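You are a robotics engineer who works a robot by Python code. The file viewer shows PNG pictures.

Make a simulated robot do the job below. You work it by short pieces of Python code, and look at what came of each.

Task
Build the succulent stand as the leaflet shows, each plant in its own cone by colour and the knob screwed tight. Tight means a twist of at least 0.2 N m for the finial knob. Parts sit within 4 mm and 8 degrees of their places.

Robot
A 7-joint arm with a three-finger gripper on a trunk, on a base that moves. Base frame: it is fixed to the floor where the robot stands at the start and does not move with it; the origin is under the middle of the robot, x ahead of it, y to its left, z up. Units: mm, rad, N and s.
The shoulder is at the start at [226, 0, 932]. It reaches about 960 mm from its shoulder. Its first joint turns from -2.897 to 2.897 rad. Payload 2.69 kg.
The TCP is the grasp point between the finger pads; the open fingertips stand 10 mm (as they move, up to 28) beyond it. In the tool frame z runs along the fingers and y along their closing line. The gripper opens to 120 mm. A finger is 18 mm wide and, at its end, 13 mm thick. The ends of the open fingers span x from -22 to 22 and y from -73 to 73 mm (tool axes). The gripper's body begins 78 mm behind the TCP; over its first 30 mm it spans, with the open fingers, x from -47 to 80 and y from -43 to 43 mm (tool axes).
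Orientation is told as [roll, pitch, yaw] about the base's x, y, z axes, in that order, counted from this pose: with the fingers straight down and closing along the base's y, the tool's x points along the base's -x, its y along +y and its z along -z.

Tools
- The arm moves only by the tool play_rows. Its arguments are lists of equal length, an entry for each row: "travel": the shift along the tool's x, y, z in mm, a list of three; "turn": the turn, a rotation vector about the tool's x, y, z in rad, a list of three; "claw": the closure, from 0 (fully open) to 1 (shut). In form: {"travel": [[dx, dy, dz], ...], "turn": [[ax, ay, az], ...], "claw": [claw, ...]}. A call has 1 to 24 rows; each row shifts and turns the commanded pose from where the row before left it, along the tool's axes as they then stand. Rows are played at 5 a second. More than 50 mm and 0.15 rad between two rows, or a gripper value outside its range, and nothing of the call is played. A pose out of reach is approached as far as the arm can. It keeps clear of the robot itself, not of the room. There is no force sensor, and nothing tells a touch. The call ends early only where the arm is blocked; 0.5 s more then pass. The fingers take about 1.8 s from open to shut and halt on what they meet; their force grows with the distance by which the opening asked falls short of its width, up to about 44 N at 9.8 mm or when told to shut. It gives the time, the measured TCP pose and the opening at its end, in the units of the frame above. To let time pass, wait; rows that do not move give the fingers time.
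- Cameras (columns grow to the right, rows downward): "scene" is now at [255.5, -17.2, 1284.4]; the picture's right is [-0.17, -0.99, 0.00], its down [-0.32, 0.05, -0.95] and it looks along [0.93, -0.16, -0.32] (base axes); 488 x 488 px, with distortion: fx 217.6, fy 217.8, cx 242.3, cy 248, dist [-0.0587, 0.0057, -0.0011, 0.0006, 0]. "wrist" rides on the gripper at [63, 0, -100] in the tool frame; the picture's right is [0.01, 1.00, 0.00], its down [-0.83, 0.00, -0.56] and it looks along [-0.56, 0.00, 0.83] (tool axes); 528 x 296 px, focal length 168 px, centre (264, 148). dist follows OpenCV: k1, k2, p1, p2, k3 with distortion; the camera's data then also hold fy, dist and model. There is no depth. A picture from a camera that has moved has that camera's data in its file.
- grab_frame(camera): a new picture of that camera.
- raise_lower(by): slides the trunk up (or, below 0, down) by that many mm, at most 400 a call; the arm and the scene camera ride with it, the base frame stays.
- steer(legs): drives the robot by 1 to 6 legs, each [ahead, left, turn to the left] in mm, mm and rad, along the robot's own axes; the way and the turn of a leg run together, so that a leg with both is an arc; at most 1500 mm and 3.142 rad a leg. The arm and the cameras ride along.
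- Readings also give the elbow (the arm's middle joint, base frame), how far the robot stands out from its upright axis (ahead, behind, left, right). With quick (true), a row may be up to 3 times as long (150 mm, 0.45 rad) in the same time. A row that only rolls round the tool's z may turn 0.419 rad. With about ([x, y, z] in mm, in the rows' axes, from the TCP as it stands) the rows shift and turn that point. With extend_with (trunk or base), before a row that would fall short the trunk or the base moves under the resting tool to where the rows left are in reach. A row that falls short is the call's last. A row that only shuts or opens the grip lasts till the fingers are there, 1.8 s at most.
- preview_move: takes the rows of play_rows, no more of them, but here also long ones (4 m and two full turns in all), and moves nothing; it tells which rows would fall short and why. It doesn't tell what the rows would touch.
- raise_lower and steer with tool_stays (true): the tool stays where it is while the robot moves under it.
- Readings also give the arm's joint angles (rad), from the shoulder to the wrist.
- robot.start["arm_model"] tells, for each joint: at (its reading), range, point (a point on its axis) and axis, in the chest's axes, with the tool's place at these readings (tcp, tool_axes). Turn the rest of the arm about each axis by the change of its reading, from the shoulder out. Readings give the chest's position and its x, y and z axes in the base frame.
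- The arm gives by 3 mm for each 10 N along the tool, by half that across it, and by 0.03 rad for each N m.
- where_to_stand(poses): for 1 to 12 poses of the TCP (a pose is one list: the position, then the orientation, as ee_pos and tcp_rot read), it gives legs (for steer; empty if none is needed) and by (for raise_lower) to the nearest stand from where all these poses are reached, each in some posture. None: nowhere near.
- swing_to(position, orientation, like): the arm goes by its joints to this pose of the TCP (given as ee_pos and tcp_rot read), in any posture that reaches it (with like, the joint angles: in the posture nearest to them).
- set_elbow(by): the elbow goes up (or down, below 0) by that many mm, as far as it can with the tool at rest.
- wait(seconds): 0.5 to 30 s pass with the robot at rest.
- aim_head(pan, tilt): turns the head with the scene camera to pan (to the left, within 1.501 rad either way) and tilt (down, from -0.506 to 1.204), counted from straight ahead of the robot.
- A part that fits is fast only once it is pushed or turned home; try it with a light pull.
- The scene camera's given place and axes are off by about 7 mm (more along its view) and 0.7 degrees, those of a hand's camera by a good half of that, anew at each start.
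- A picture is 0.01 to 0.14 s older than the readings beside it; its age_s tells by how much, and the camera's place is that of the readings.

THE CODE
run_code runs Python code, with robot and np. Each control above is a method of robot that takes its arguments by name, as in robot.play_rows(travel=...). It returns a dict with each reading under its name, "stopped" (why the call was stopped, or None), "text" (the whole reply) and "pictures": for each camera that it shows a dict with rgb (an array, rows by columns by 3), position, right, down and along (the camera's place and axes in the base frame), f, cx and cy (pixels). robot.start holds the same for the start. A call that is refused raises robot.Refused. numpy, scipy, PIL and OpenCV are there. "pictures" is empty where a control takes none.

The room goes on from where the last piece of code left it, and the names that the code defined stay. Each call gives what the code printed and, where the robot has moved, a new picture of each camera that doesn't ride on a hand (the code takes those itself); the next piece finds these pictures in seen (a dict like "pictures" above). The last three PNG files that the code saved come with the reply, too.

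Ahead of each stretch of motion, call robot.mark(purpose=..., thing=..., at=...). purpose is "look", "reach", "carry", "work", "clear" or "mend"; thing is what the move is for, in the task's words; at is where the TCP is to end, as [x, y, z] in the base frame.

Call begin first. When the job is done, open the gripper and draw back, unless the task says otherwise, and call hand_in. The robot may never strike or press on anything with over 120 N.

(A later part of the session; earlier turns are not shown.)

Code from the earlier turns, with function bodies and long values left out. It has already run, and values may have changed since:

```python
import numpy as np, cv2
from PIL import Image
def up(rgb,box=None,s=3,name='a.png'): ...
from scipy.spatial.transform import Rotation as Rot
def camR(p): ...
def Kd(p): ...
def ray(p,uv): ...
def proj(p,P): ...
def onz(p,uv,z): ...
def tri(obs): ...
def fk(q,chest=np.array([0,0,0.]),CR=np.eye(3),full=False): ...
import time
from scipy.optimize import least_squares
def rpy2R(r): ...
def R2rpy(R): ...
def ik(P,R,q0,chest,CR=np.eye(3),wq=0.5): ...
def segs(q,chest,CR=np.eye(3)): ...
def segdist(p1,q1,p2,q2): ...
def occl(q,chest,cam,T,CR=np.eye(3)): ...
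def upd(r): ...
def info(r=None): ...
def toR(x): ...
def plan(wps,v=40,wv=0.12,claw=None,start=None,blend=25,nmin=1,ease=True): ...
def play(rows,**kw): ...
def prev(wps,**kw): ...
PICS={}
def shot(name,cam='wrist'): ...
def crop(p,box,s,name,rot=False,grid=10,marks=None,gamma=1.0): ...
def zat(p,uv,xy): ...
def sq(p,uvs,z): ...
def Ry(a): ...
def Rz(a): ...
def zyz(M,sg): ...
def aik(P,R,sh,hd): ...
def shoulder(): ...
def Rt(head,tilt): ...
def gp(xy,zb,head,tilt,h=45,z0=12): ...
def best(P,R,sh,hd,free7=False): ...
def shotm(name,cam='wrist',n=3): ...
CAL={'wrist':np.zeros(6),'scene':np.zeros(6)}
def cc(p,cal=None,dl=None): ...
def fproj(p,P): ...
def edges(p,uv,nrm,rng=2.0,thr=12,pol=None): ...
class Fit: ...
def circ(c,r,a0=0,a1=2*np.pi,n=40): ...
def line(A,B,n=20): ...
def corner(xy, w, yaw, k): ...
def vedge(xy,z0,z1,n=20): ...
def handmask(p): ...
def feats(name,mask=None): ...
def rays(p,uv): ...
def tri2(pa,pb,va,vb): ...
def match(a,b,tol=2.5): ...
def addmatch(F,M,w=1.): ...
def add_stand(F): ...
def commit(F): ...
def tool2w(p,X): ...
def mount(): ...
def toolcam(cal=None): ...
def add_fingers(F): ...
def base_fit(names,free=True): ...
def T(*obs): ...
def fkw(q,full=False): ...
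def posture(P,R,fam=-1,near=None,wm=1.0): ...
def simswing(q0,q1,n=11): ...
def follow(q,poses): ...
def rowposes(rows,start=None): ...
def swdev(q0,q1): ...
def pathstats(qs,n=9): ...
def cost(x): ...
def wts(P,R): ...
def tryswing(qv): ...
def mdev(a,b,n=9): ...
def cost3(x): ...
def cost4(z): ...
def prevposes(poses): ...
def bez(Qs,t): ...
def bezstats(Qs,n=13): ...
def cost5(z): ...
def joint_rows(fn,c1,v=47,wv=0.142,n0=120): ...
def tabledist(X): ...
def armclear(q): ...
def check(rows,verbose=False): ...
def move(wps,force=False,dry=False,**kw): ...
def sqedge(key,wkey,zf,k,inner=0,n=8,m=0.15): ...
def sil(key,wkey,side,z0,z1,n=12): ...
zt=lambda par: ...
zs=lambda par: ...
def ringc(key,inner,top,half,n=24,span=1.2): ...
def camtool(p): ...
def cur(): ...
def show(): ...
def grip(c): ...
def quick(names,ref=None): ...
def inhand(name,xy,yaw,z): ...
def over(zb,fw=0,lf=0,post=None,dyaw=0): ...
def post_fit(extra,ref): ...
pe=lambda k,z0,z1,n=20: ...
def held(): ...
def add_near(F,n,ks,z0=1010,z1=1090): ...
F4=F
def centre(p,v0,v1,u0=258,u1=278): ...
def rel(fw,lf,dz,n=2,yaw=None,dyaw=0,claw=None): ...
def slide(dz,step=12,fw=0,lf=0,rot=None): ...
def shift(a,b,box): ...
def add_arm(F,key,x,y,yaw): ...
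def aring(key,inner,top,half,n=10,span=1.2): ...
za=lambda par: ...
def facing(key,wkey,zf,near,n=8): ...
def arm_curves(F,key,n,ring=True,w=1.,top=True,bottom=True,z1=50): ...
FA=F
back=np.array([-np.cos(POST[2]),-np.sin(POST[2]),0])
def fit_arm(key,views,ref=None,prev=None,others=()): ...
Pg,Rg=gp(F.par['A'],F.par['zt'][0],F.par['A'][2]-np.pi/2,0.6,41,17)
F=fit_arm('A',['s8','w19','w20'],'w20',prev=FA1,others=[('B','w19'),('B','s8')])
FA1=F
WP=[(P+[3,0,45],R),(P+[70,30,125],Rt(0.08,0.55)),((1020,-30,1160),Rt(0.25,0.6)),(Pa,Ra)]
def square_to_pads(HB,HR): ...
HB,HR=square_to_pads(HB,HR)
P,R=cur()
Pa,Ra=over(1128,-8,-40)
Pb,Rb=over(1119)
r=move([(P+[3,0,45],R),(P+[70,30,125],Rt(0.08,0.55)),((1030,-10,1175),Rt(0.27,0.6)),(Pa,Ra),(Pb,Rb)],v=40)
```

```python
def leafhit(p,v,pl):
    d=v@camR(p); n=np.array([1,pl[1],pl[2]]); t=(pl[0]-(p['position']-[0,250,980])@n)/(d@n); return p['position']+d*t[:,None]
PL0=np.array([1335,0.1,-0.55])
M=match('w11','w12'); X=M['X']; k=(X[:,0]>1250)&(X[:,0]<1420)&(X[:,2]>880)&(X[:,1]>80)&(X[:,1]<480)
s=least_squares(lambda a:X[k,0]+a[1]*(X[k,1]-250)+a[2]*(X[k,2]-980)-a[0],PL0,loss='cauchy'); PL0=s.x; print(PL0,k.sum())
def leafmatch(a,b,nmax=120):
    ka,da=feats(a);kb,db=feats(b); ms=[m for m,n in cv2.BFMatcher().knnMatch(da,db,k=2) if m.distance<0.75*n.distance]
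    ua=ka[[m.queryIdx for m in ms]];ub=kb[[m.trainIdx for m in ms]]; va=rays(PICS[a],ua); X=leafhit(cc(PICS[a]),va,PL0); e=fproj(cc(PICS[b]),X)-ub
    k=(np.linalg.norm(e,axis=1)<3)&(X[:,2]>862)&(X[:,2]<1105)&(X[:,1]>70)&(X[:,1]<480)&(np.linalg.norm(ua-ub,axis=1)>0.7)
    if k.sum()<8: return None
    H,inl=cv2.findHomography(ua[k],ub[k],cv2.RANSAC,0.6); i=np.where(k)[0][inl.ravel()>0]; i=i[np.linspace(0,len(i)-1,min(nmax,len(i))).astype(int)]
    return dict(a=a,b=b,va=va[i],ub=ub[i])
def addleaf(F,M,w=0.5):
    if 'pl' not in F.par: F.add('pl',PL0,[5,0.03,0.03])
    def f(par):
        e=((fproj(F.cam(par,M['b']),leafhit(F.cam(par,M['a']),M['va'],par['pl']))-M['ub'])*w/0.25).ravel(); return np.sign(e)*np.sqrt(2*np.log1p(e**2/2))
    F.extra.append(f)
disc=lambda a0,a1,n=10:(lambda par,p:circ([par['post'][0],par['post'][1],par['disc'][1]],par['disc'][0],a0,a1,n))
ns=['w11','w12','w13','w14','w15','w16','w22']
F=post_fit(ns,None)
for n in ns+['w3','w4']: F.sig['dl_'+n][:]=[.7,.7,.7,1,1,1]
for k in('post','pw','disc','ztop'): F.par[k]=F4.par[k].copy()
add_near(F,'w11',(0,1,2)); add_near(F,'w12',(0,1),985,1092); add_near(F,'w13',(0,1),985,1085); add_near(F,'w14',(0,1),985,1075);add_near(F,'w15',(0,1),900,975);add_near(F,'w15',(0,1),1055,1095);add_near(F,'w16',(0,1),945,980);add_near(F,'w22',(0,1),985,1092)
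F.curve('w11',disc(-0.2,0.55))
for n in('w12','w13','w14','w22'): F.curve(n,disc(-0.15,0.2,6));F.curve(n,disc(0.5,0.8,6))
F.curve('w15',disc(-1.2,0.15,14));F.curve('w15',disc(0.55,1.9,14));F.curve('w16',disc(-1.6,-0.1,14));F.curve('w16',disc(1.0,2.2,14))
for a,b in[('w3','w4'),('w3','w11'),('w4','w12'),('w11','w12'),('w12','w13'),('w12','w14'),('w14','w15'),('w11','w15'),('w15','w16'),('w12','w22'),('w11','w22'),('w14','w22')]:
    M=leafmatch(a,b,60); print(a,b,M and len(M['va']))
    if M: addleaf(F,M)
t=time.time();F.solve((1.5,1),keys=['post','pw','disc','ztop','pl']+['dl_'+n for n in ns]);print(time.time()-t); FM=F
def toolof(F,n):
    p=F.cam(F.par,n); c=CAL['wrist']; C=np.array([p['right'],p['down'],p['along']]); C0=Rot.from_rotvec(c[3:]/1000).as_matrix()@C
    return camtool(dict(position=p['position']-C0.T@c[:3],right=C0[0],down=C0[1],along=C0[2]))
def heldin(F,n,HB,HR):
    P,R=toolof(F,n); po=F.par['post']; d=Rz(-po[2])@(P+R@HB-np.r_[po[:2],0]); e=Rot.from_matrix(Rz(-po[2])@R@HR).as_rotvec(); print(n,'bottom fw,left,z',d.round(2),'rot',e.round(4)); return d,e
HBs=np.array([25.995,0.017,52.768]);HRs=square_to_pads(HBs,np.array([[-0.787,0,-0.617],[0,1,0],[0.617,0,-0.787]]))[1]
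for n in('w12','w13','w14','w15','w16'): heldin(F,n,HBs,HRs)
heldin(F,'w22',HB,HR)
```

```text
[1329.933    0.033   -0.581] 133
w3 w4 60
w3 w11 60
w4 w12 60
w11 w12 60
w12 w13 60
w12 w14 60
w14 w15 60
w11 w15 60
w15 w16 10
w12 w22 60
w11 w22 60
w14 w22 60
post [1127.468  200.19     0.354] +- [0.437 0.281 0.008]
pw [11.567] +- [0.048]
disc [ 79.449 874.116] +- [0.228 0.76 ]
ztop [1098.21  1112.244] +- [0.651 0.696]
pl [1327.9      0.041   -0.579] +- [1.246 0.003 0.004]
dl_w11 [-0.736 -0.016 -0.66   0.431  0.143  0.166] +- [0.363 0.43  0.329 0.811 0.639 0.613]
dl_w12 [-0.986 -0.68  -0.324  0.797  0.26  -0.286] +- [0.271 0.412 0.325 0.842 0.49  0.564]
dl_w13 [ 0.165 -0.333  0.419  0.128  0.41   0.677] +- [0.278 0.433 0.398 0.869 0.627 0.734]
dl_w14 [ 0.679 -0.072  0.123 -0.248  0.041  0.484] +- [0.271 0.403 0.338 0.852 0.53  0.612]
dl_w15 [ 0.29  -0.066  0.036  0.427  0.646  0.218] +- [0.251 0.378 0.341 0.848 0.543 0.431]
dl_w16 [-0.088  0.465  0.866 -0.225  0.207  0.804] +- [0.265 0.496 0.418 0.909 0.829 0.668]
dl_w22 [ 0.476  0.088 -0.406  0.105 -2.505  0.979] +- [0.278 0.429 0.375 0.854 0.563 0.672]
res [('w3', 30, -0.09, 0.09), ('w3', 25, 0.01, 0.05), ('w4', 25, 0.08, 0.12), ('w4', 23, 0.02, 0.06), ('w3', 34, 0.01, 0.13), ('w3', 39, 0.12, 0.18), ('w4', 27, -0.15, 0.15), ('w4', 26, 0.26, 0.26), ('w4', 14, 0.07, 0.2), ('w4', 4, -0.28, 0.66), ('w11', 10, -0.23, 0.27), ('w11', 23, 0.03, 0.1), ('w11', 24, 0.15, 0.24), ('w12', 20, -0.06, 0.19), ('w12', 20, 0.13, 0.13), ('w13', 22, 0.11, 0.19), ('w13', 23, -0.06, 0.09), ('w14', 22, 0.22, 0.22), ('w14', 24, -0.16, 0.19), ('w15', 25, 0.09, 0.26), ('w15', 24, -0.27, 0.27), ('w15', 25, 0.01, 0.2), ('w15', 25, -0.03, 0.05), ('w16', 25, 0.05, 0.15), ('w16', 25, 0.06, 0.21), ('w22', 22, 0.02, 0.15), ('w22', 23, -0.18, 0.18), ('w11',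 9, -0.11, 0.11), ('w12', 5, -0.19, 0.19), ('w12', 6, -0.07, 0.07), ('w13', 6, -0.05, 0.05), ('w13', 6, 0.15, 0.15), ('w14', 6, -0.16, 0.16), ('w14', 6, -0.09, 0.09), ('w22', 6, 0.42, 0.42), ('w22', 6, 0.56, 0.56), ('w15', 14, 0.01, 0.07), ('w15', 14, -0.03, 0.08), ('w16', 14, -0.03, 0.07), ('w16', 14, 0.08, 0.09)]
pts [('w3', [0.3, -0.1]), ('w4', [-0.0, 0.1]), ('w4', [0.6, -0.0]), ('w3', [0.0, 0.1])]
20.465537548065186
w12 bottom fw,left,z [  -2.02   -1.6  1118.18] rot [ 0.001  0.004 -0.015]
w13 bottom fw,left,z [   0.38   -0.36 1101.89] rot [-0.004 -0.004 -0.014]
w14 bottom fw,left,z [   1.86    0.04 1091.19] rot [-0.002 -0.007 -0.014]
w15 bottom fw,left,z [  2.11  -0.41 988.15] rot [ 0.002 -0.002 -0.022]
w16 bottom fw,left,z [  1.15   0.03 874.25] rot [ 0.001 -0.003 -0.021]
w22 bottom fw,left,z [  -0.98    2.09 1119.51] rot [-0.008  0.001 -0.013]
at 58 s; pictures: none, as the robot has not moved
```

```python
def stand_now(n,refs=('w12','w11','w14'),z0=985,z1=1092,extra=None):
    F=Fit(); F.add('dl_'+n,np.zeros(6),[.7,.7,.7,1,1,1])
    for r_ in refs: PICS[r_]['dl']=FM.par['dl_'+r_].copy()
    F.add('pl',FM.par['pl'],1e-4); F.add('post',FM.par['post'],[3,3,0.004]); F.add('pw',FM.par['pw'],0.15); F.add('disc',FM.par['disc'],1e-3); F.add('ztop',FM.par['ztop'],1e-3)
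    add_near(F,n,(0,1),z0,z1); F.curve(n,disc(-0.2,0.2,10));F.curve(n,disc(0.5,0.85,10))
    for r_ in refs:
        M=leafmatch(r_,n,80)
        if M: addleaf(F,M)
    if extra: extra(F)
    return F
def topline(n,u,v0):
    g=PICS[n]['rgb'][v0-4:v0+5,u-3:u+4].mean(1); print(n,np.arange(v0-4,v0+5)); print(g.T.round())
topline('w12',268,68);topline('w22',265,70)
for n in('w12','w22'):
    F=stand_now(n,[r for r in('w12','w11','w14') if r!=n]); F.solve((1.5,1),keys=['post','pw','dl_'+n]); heldin(F,n,HB,HR)
    po=F.par['post']; print('near top edge v',fproj(F.cam(F.par,n),np.r_[po[:2]-5.7*np.array([np.cos(po[2]),np.sin(po[2])]),F.par['ztop'][0]-0.5]))
a=crop(PICS['w12'],(255,60,282,85),20,None,rot=True,grid=5);b=crop(PICS['w22'],(252,61,279,86),20,None,rot=True,grid=5);Image.fromarray(np.hstack([a,b])).save('a.png')
```

```text
w12 [64 65 66 67 68 69 70 71 72]
[[ 84.  83.  81.  78.  95. 113.  76. 123. 136.]
 [ 60.  60.  59.  59.  82. 104.  70. 119. 132.]
 [ 36.  36.  37.  41.  70.  97.  66. 116. 130.]]
w22 [66 67 68 69 70 71 72 73 74]
[[ 85.  84.  79.  87. 120.  97. 129. 136. 139.]
 [ 62.  61.  59.  72. 111.  92. 126. 133. 137.]
 [ 38.  39.  40.  59. 104.  88. 124. 132. 137.]]
post [1127.659  200.442    0.354] +- [0.223 0.218 0.004]
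pw [11.467] +- [0.103]
dl_w12 [-0.749 -0.751 -0.178  0.748 -0.325 -0.123] +- [0.358 0.356 0.313 0.833 0.762 0.616]
res [('w12', 20, -0.04, 0.15), ('w12', 20, 0.06, 0.07), ('w12', 8, -0.08, 0.08), ('w12', 9, 0.04, 0.04)]
w12 bottom fw,left,z [  -0.47   -1.62 1120.9 ] rot [ 0.001 -0.062 -0.015]
near top edge v [[268.419  67.574]]
post [1126.554  199.318    0.354] +- [0.216 0.207 0.004]
pw [11.612] +- [0.101]
dl_w22 [-0.263  0.043 -0.758  0.042 -0.744  0.868] +- [0.344 0.35  0.301 0.825 0.774 0.586]
res [('w22', 21, 0.05, 0.11), ('w22', 24, -0.09, 0.21), ('w22', 10, -0.09, 0.09), ('w22', 10, 0.03, 0.04)]
w22 bottom fw,left,z [  -0.17    2.13 1119.62] rot [-0.008  0.001 -0.011]
near top edge v [[264.752  69.275]]
at 58 s; pictures: a.png
```

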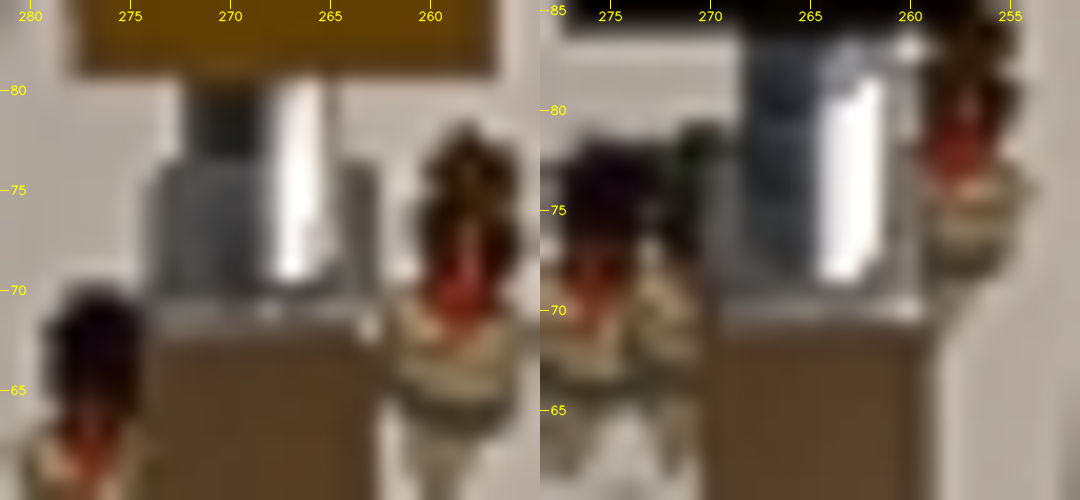

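```python
POST=np.array([1126.5,199.3,0.346])
def nudge(fw,lf,dz,rot=(0,0,0),step=8,first=0.3,about=None):
    """relative move of the held part's bottom; the sideways part and the turn come first"""
    P,R=cur(); Q=Rz(POST[2]); R1=Q@Rot.from_rotvec(rot).as_matrix()@Q.T@R; c=HB if about is None else about
    Pm=P+R@c-R1@c+Q@np.array([fw,lf,dz*first],float); P1=Pm+[0,0,dz*(1-first)]
    rows=plan([(Pm,R1),(P1,R1)],v=step,nmin=2); c=check(rows)
    if c[0]<25: print('NOT MOVED'); return None
    r=play(rows); info(); return None if r['stopped'] else r
nudge(0.7,-2.1,-17.5,(0.008,-0.001,0.006),step=7)
p=shotm('w23'); F=stand_now('w23',('w22','w12','w14'),985,1085); F.p0['post'][:]=[1126.5,199.3,0.35];F.sig['post'][:]=[0.3,0.5,0.004]
F.solve((1.5,1),keys=['post','dl_w23']); heldin(F,'w23',HB,HR); held()
o=centre(p,40,82); print(np.c_[o,o[:,1:].mean(1),o[:,2]-o[:,1]][::2].round(2))
print('sleeve edges',p['rgb'][86,254:260,2].round(),p['rgb'][86,275:281,2].round())
crop(p,(235,20,300,110),12,'a.png',rot=True,gamma=0.9,grid=5)
```

```text
rows 4 clear table/post/wall [130. 128. 196.] min elbow z 1172.0 end q [ 0.69  1.9  -1.04  1.6   1.53 -1.62  0.73] err 0.0
{'stopped': None, 'time_s': 58.9, 'ee_pos': [1119.1, 196.6, 1156.5], 'tcp_rot': [-0.001, -0.6, 0.349], 'width': 19.4, 'joint angles': [0.691, 1.897, -1.042, 1.607, 1.525, -1.625, 0.726], 'elbow': [849.6, -127.6, 1170.7], 'chest position': [455.6, 25.3, 1037.4], 'robot x, y, heading': [327.2, 12.8, 0.089]}
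post [1126.52   199.517    0.35 ] +- [0.173 0.189 0.004]
dl_w23 [ 0.462 -0.902 -0.136  0.843  0.77   1.254] +- [0.31  0.341 0.257 0.819 0.725 0.546]
res [('w23', 24, 0.13, 0.15), ('w23', 25, -0.06, 0.08), ('w23', 10, -0.09, 0.09), ('w23', 10, 0.03, 0.06)]
w23 bottom fw,left,z [   0.85    0.12 1100.44] rot [ 0.001 -0.002  0.   ]
sleeve bottom fw,left,z [   1.5    -0.33 1101.33] rot err [-0.    -0.002  0.004]
[[ 40.   260.5  272.46 266.48  11.97]
 [ 46.   260.61 272.84 266.73  12.23]
 [ 50.   260.64 272.45 266.54  11.82]
 [ 54.   260.43 272.52 266.48  12.09]
 [ 58.   260.64 272.5  266.57  11.86]
 [ 62.   260.6  272.51 266.55  11.91]
 [ 66.   260.64 272.65 266.65  12.01]
 [ 70.   260.65 273.24 266.94  12.59]
 [ 74.   260.69 273.56 267.13  12.87]
 [ 78.   260.63 273.43 267.03  12.79]]
sleeve edges [86. 10. 27.  0.  0.  0.] [  4.   0.  52. 169. 168. 164.]
at 59 s; pictures: scene, a.png
```

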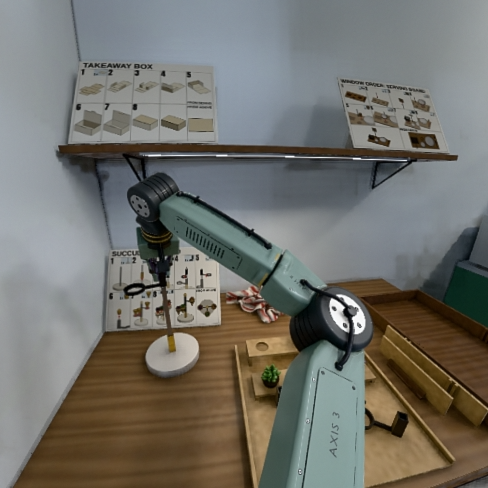

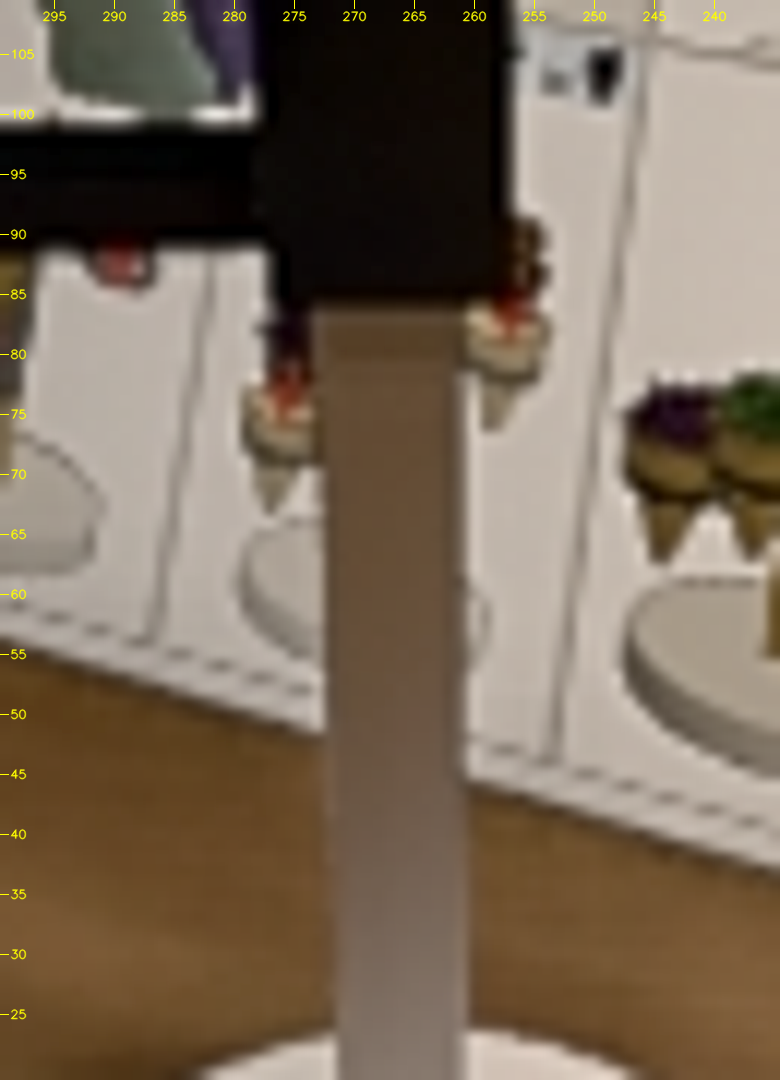

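```python
nudge(-0.4,0,-9,step=4); d,e=held(); shotm('w24')
s1=shift('w23','w24',(205,60,255,110)); s2=shift('w23','w24',(310,62,385,112)); print('leaflet',s1,'ring',s2)
if d[2]<1094.5:
    zb=d[2]; r=slide(934.0-zb+0.5,12,-0.3,0,(0,0.001,0))
    held(); p=shotm('w25'); crop(p,(205,20,385,225),5,'a.png',rot=True,gamma=0.8)
    p=shotm('s25','scene'); crop(p,(105,250,215,385),8,'b.png')
```

```text
rows 4 clear table/post/wall [125. 119. 196.] min elbow z 1165.0 end q [ 0.7   1.88 -1.05  1.63  1.52 -1.62  0.74] err 0.0
{'stopped': None, 'time_s': 60.0, 'ee_pos': [1119.6, 195.4, 1146.0], 'tcp_rot': [-0.001, -0.601, 0.351], 'width': 19.4, 'joint angles': [0.698, 1.88, -1.049, 1.632, 1.513, -1.618, 0.737], 'elbow': [849.4, -131.8, 1166.7], 'chest position': [455.6, 25.3, 1037.3], 'robot x, y, heading': [327.2, 12.8, 0.089]}
sleeve bottom fw,left,z [   1.69    0.24 1091.61] rot err [-0.    -0.001  0.004]
leaflet (array([-0.4 ,  3.45]), 0.994) ring (array([0.04, 0.12]), 0.966)
rows 15 clear table/post/wall [ 64.  35. 197.] min elbow z 1080.0 end q [ 0.78  1.66 -1.25  1.9   1.3  -1.45  0.87] err 0.0
{'stopped': None, 'time_s': 63.3, 'ee_pos': [1117.0, 196.7, 990.3], 'tcp_rot': [-0.001, -0.603, 0.346], 'width': 19.4, 'joint angles': [0.778, 1.656, -1.25, 1.897, 1.297, -1.457, 0.867], 'elbow': [854.5, -164.2, 1079.9], 'chest position': [455.4, 25.0, 1037.4], 'robot x, y, heading': [327.2, 12.8, 0.089]}
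sleeve bottom fw,left,z [  2.01  -0.11 933.46] rot err [ 0.001 -0.003  0.004]
at 63 s; pictures: scene, a.png, b.png
```

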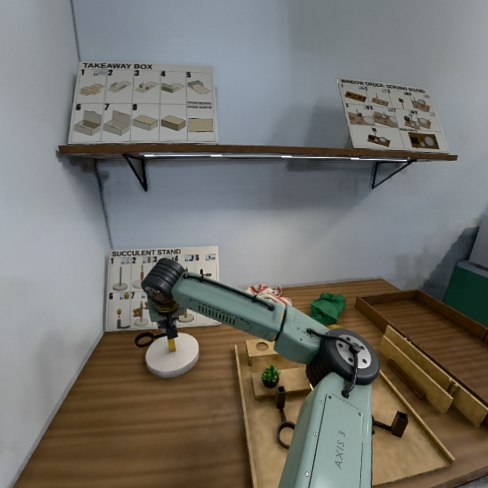

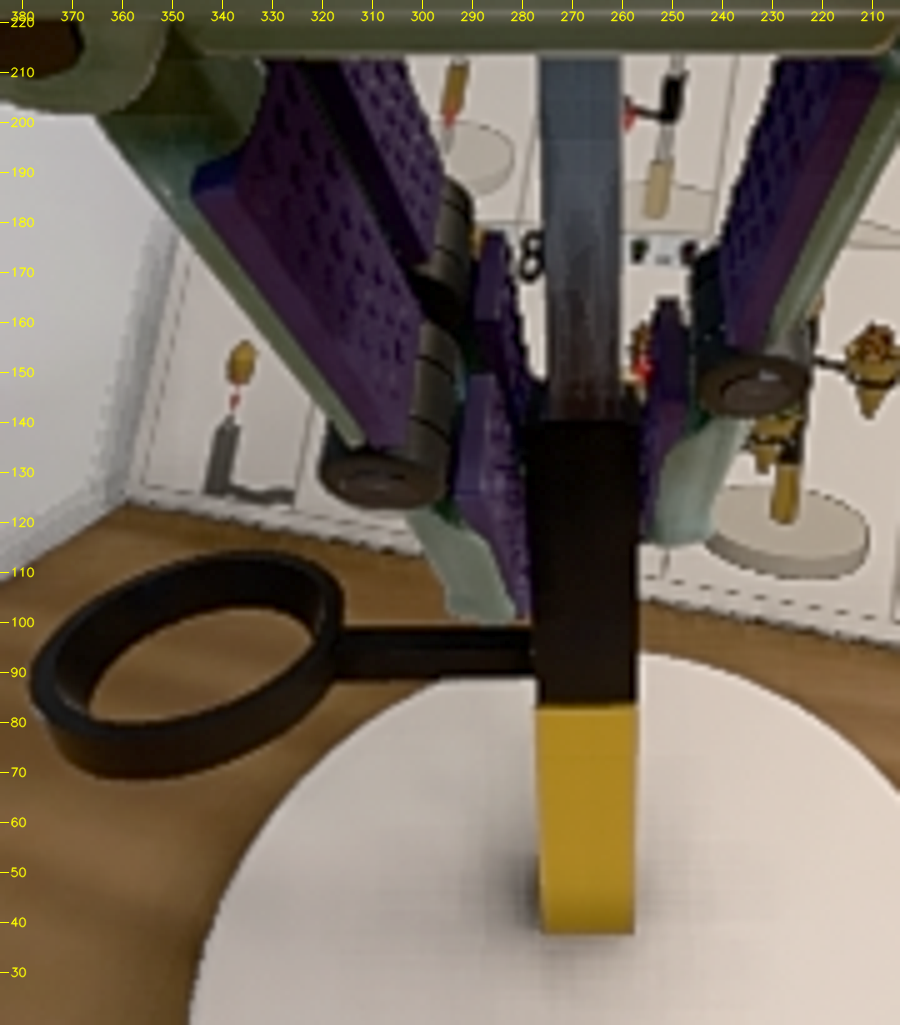

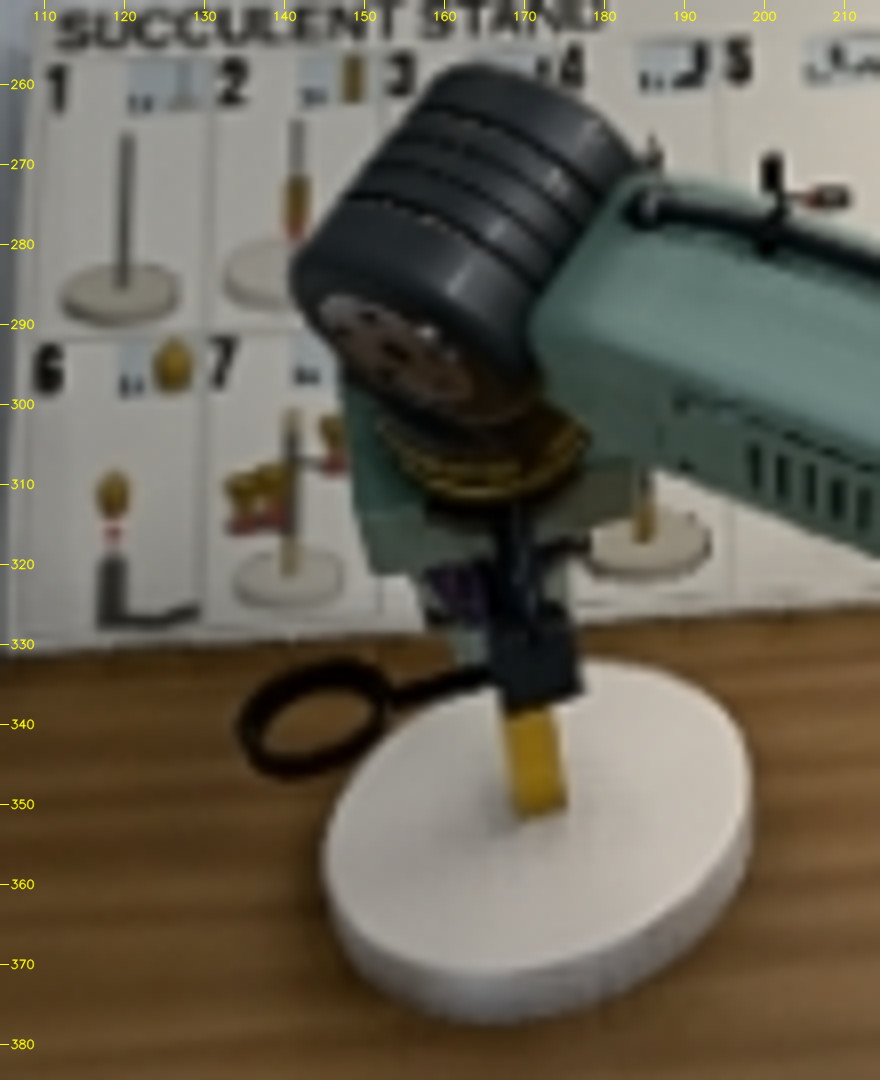

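```python
for a,b in(('s8','s19'),('s19','s25')): print('disc',shift(a,b,(150,356,205,382)),'leaflet',shift(a,b,(108,255,138,325)),'leaflet R',shift(a,b,(195,250,222,270)))
robot.mark(purpose='work',thing='first arm',at=(cur()[0]+[0,0,-1]).tolist())
rel(0,0,-1.5,1); held(); shotm('w26'); print('moved',shift('w25','w26',(150,130,205,200)),shift('w25','w26',(180,40,245,110)))
Pg,Rg=gp(FA1.par['C'],858.3,FA1.par['C'][2]-np.pi,0.56,42,18); print(FA1.par['C'],Pg)
def T(*obs):
    X,r=tri([(cc(PICS[n]),uv) for n,uv in obs]); return X.round(1),np.round(r,1).tolist()
a=crop(PICS['s8'],(255,355,295,415),14,None,grid=5,gamma=0.7);b=crop(PICS['s3'],(190,360,230,420),14,None,grid=5,gamma=0.7);Image.fromarray(np.hstack([a,b])).save('a.png')
crop(PICS['w7'],(415,120,510,200),11,'b.png',rot=True,gamma=0.7)
```

```text
disc (array([ 0.2 , -0.02]), 0.999) leaflet (array([-0.02, -0.27]), 0.993) leaflet R (array([ 0.07, -0.31]), 0.968)
disc (array([-0.19,  0.54]), 0.994) leaflet (array([0.01, 0.31]), 0.963) leaflet R (array([-0.1 ,  0.23]), 0.969)
{'stopped': None, 'time_s': 63.6, 'ee_pos': [1117.0, 196.7, 990.3], 'tcp_rot': [0.001, -0.603, 0.346], 'width': 19.4, 'joint angles': [0.784, 1.67, -1.255, 1.897, 1.307, -1.445, 0.867], 'elbow': [852.7, -165.5, 1082.8], 'chest position': [456.1, 24.8, 1036.7], 'robot x, y, heading': [327.2, 12.8, 0.089]}
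sleeve bottom fw,left,z [  1.94  -0.12 933.47] rot err [ 0.001 -0.004  0.004]
moved (array([-0.13, -0.01]), 0.997) (array([-0.2 , -0.07]), 0.999)
[943.903 -90.5     3.239] [934.387 -91.432 915.551]
at 64 s; pictures: scene, a.png, b.png
```

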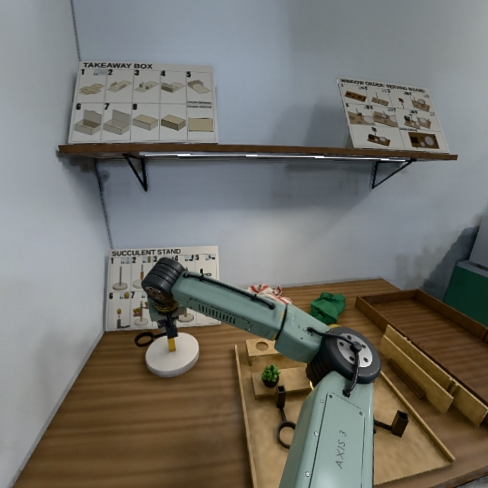

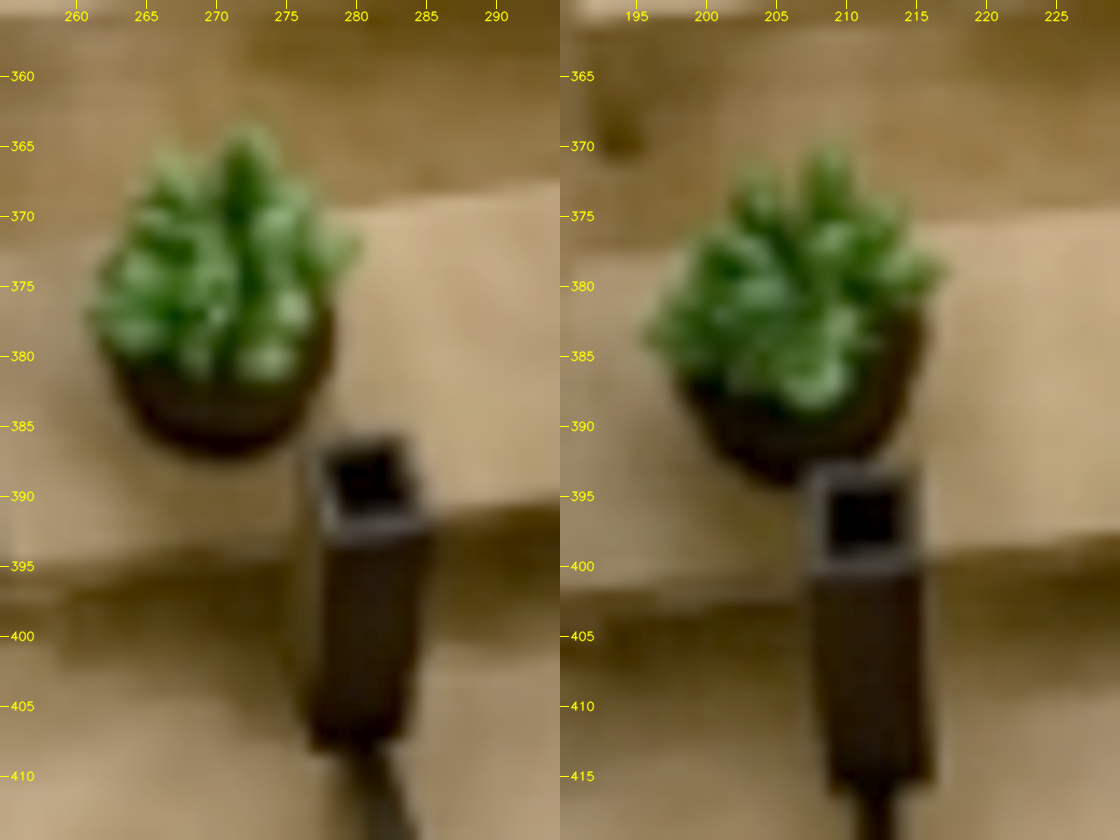

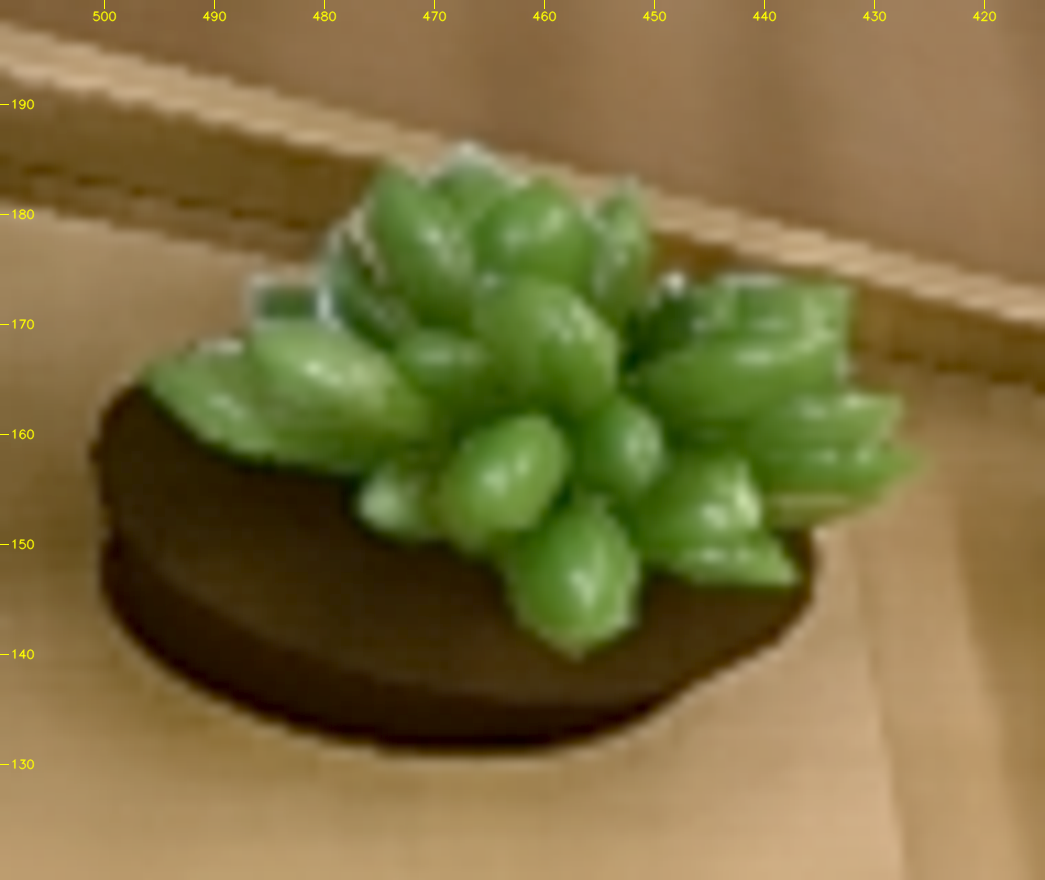

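```python
Pg,Rg=gp(FA.par['C'],858.3,FA.par['C'][2]-np.pi,0.56,42,18); print(Pg)
robot.mark(purpose='clear',thing='first arm',at=(cur()[0]+55*back+[0,0,20]).tolist())
grip(0.68); P,R=cur()
r=move([(P+55*back+[0,0,20],R)],v=30)
if r:
    shotm('w27')
    robot.mark(purpose='reach',thing='second arm',at=Pg.tolist())
    r=move([((985,50,1005),Rt(0.2,0.54)),(Pg+[-3,38,68],Rt(0.05,0.5),0.72)],v=45)
    if r:
        show(); p=shotm('w28'); crop(p,(160,0,360,170),6,'a.png',rot=True,gamma=0.8)
        p=shotm('s28','scene'); crop(p,(115,270,215,385),8,'b.png')
        crop(PICS['w27'],(150,20,400,225),4,'c.png',rot=True,gamma=0.8)
```

```text
[933.039 -95.204 915.551]
{'stopped': None, 'time_s': 64.4, 'ee_pos': [1118.9, 198.5, 988.0], 'tcp_rot': [0.001, -0.603, 0.346], 'width': 38.0, 'joint angles': [0.782, 1.667, -1.258, 1.901, 1.304, -1.443, 0.873], 'elbow': [850.9, -166.3, 1082.0], 'chest position': [456.5, 25.0, 1036.7], 'robot x, y, heading': [327.2, 12.8, 0.089]}
rows 3 clear table/post/wall [ 66.  47. 198.] min elbow z 1084.0 end q [ 0.88  1.68 -1.18  2.06  1.37 -1.5   0.94] err 0.0
{'stopped': None, 'time_s': 65.5, 'ee_pos': [1066.9, 178.3, 1006.7], 'tcp_rot': [0.001, -0.602, 0.347], 'width': 38.0, 'joint angles': [0.876, 1.684, -1.18, 2.059, 1.368, -1.504, 0.937], 'elbow': [830.3, -193.5, 1087.4], 'chest position': [455.6, 26.6, 1036.0], 'robot x, y, heading': [327.2, 12.8, 0.089]}
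rows 8 clear table/post/wall [ 70. 104. 222.] min elbow z 1028.0 end q [ 1.56  1.5  -0.99  2.42  1.57 -1.69  0.86] err 0.0
{'stopped': None, 'time_s': 67.6, 'ee_pos': [930.2, -57.2, 986.2], 'tcp_rot': [0.002, -0.496, 0.046], 'width': 33.3, 'joint angles': [1.56, 1.499, -1.0, 2.419, 1.569, -1.686, 0.862], 'elbow': [623.6, -322.5, 1031.4], 'chest position': [454.5, 25.9, 1037.8], 'robot x, y, heading': [327.2, 12.8, 0.089]}
tool by camera [930.9 -56.7 984.4] [ 0.003 -0.494  0.047]
at 68 s; pictures: scene, a.png, b.png, c.png
```

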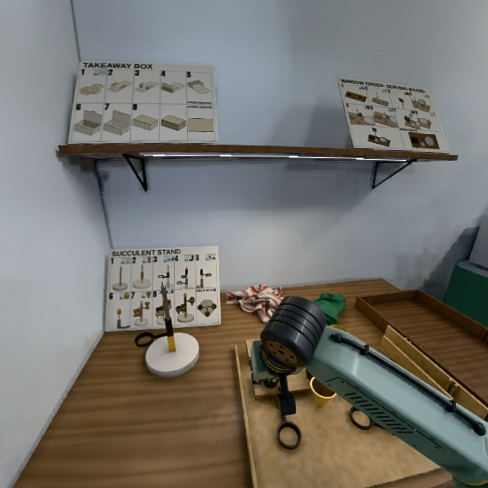

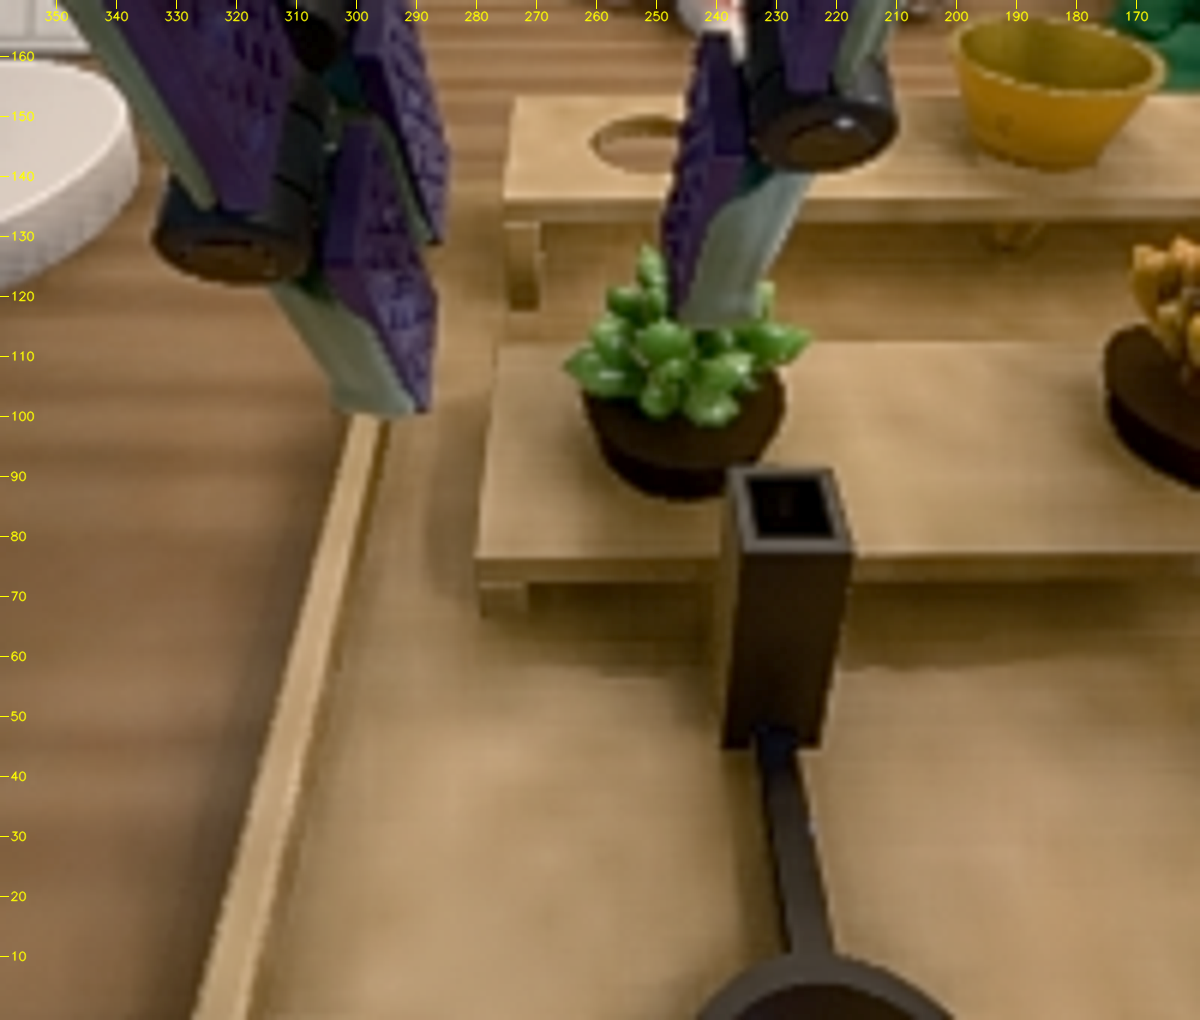

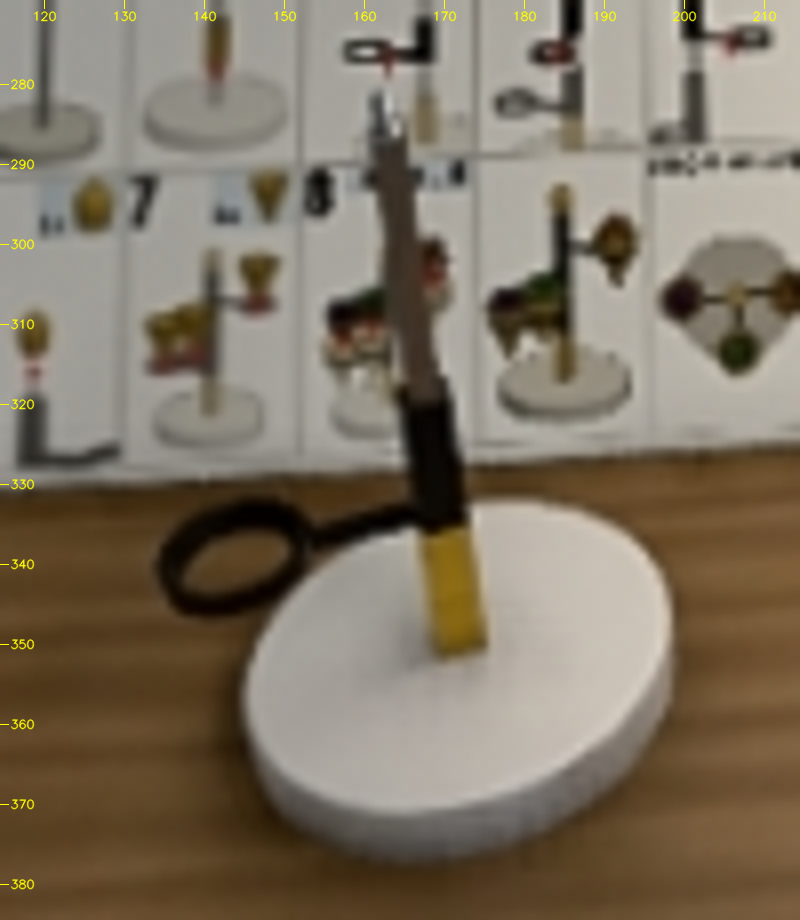

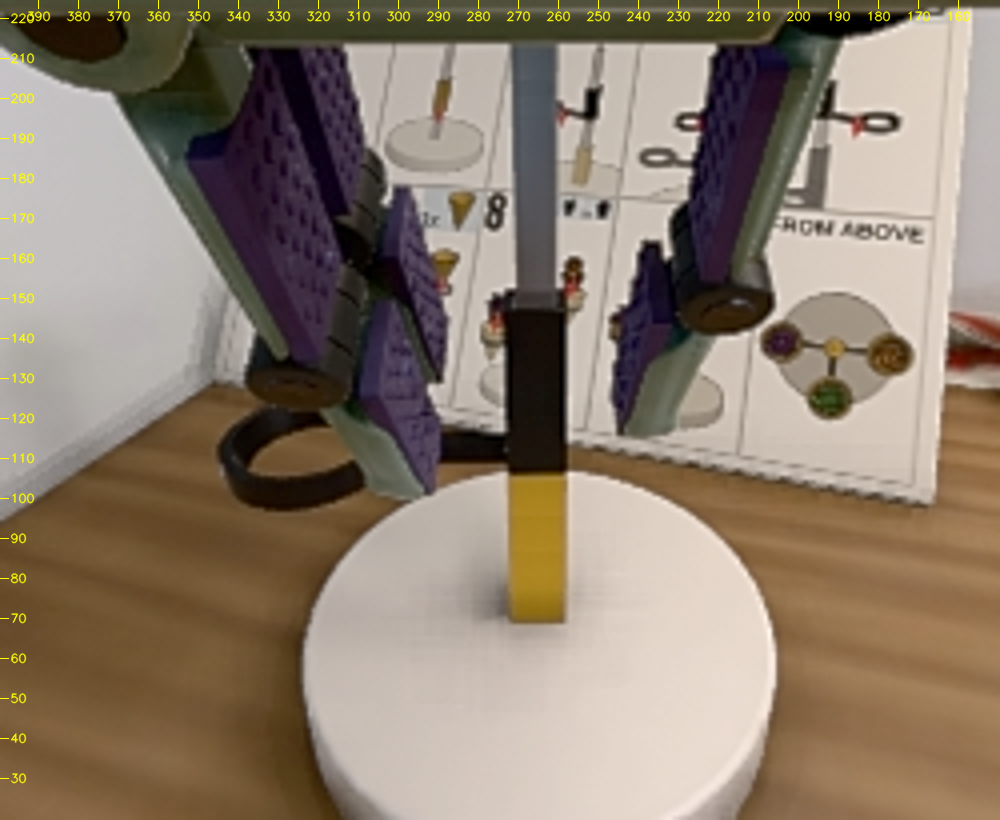

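```python
print('near leaf',T(('w28',(241.5,101.5)),('s8',(273.5,380.3)),('s3',(207.5,387))))
print('left tip',T(('w28',(265,109)),('s8',(261,376.5)),('s3',(196,383))))
print('right tip',T(('w28',(224.5,113)),('s8',(280,372)),('s3',(216.7,379))))
print('near-left leaf',T(('w28',(249.5,102.5)),('s8',(268.5,380))))
print('plug',T(('w28',(245.5,103)),('s8',(270.2,378)),('s3',(206.7,385))))
def fitC(views,ref,prev):
    F=fit_arm('C',[],ref,prev=prev)
    for n in ['s8','s3','w19','w20']+views: F.add('dl_'+n,np.zeros(6),[.6,.6,.6,1,1,1] if n!=ref else 1e-3)
    F.p0['L'][:]=72.4;F.sig['L'][:]=0.3;F.p0['aw'][:]=[18.56,13.26];F.sig['aw'][:]=0.12;F.p0['ah'][:]=54.7;F.sig['ah'][:]=0.15;F.p0['zt'][:]=858.3
    for n in('w19','w20','s8','s3'):
        for inner,tp,half in((0,1,'far'),(1,0,'far'),(1,1,'near')): F.curve(n,aring('C',inner,tp,half,10,1.2 if inner==0 else 0.7),rng=1.3,w=0.6,thr=18)
    for n in('s8','s3'): F.curve(n,sil('C','aw',-1,872,890,10),rng=1.3,w=0.6)
    for n in views:
        arm_curves(F,'C',n,ring=False,bottom=False,top=False)
        F.curve(n,aring('C',0,1,'far',12,1.0),rng=1.3,w=0.6,thr=18); F.curve(n,aring('C',1,0,'far',12,0.7),rng=1.3,w=0.6,thr=18)
        for k in range(4): F.curve(n,sqedge('C','aw',za,k,1),rng=1.0,w=0.6,thr=8)
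        F.curve(n,facing('C','aw',za,True),rng=1.0,w=0.7,thr=8)
        for t0,t1 in((0.05,0.22),(0.78,0.95)):
            F.curve(n,(lambda t0,t1:lambda par,p:(lambda A,B:line(A+(B-A)*t0,A+(B-A)*t1,4))(np.r_[corner(par['C'],par['aw'][0],par['C'][2],2),par['zt'][0]],np.r_[corner(par['C'],par['aw'][0],par['C'][2],3),par['zt'][0]]))(t0,t1),rng=1.3)
    return F
F=fitC(['w28'],'w28',FA); F.solve((2.5,1.3,1),keys=['zt','C','aw','ah','L']); F.draw('w28',(195,0,275,125),9,'a.png',0.8); FC=F
```

```text
near leaf (array([972.8, -84. , 906.1]), [[0.1, -0.3], [0.1, -0.1], [-0.1, -0.1]])
left tip (array([987.3, -54.9, 904.3]), [[0.1, -0.2], [0.1, 0.1], [-0.0, -0.2]])
right tip (array([ 991.9, -105.8,  909.1]), [[1.0, -0.0], [0.5, 0.3], [0.0, -0.3]])
near-left leaf (array([981.6, -74.1, 898.5]), [[0.8, -0.6], [0.4, -0.4]])
plug (array([990.4, -80.3, 892. ]), [[0.5, -0.2], [0.2, 0.3], [0.0, -0.4]])
zt [858.523] +- [0.426]
C [943.142 -95.388   3.182] +- [0.321 0.127 0.005]
aw [18.526 13.289] +- [0.103 0.11 ]
ah [54.627] +- [0.135]
L [72.11] +- [0.243]
res [('w19', 8, 0.05, 0.07), ('w19', 10, -0.05, 0.11), ('w19', 10, 0.09, 0.11), ('w20', 9, 0.06, 0.13), ('w20', 10, 0.03, 0.04), ('w20', 10, 0.03, 0.05), ('s8', 6, 0.04, 0.09), ('s8', 10, -0.04, 0.05), ('s8', 10, -0.05, 0.08), ('s3', 8, 0.15, 0.19), ('s3', 10, -0.02, 0.03), ('s3', 10, -0.06, 0.08), ('s8', 10, -0.02, 0.03), ('s3', 10, 0.26, 0.26), ('w28', 5, -0.09, 0.16), ('w28', 11, -0.0, 0.14), ('w28', 3, -0.68, 0.68), ('w28', 8, -0.24, 0.24), ('w28', 8, 0.14, 0.14), ('w28', 8, -0.29, 0.29), ('w28', 8, -0.0, 0.06), ('w28', 8, -0.18, 0.18), ('w28', 4, -0.04, 0.04), ('w28', 4, 0.12, 0.12)]
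at 68 s; pictures: a.png
```

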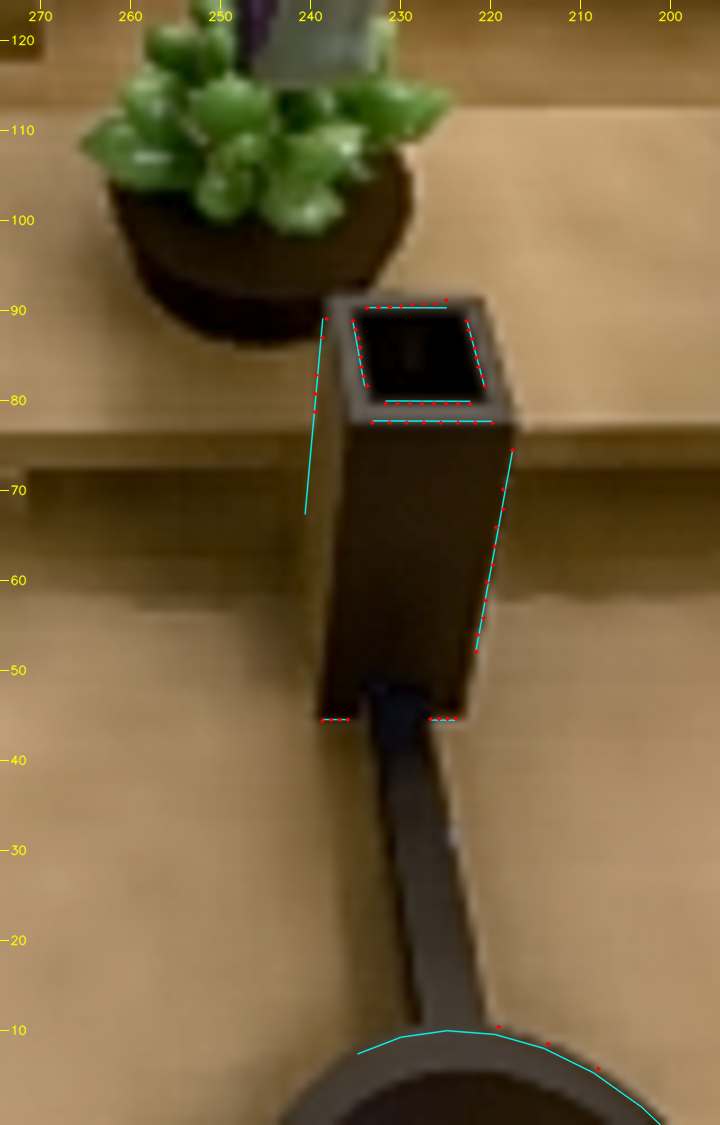

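```python
Pg,Rg=gp(FC.par['C'],FC.par['zt'][0],FC.par['C'][2]-np.pi,0.56,43.5,20); print(Pg)
r=move([(Pg+[-16,0,40],Rt(0.042,0.54)),(Pg+[-5,0,9],Rg),(Pg,Rg)],v=20)
if r:
    show(); p=shotm('w29'); crop(p,(215,0,325,190),6,'a.png',rot=True,gamma=0.7)
    p=shotm('s29','scene'); crop(p,(240,340,330,450),9,'b.png',gamma=0.8)
```

```text
[932.528 -95.822 918.969]
rows 6 clear table/post/wall [104. 324. 432.] min elbow z 960.0 end q [ 1.73  1.32 -1.18  2.49  1.34 -1.6   0.71] err 0.0
{'stopped': None, 'time_s': 69.3, 'ee_pos': [930.2, -97.3, 920.2], 'tcp_rot': [-0.003, -0.561, 0.046], 'width': 33.3, 'joint angles': [1.731, 1.309, -1.169, 2.491, 1.34, -1.604, 0.695], 'elbow': [565.2, -315.3, 957.6], 'chest position': [454.3, 25.9, 1037.7], 'robot x, y, heading': [327.2, 12.8, 0.089]}
tool by camera [931.3 -97.1 919.8] [-0.002 -0.561  0.046]
at 69 s; pictures: scene, a.png, b.png
```

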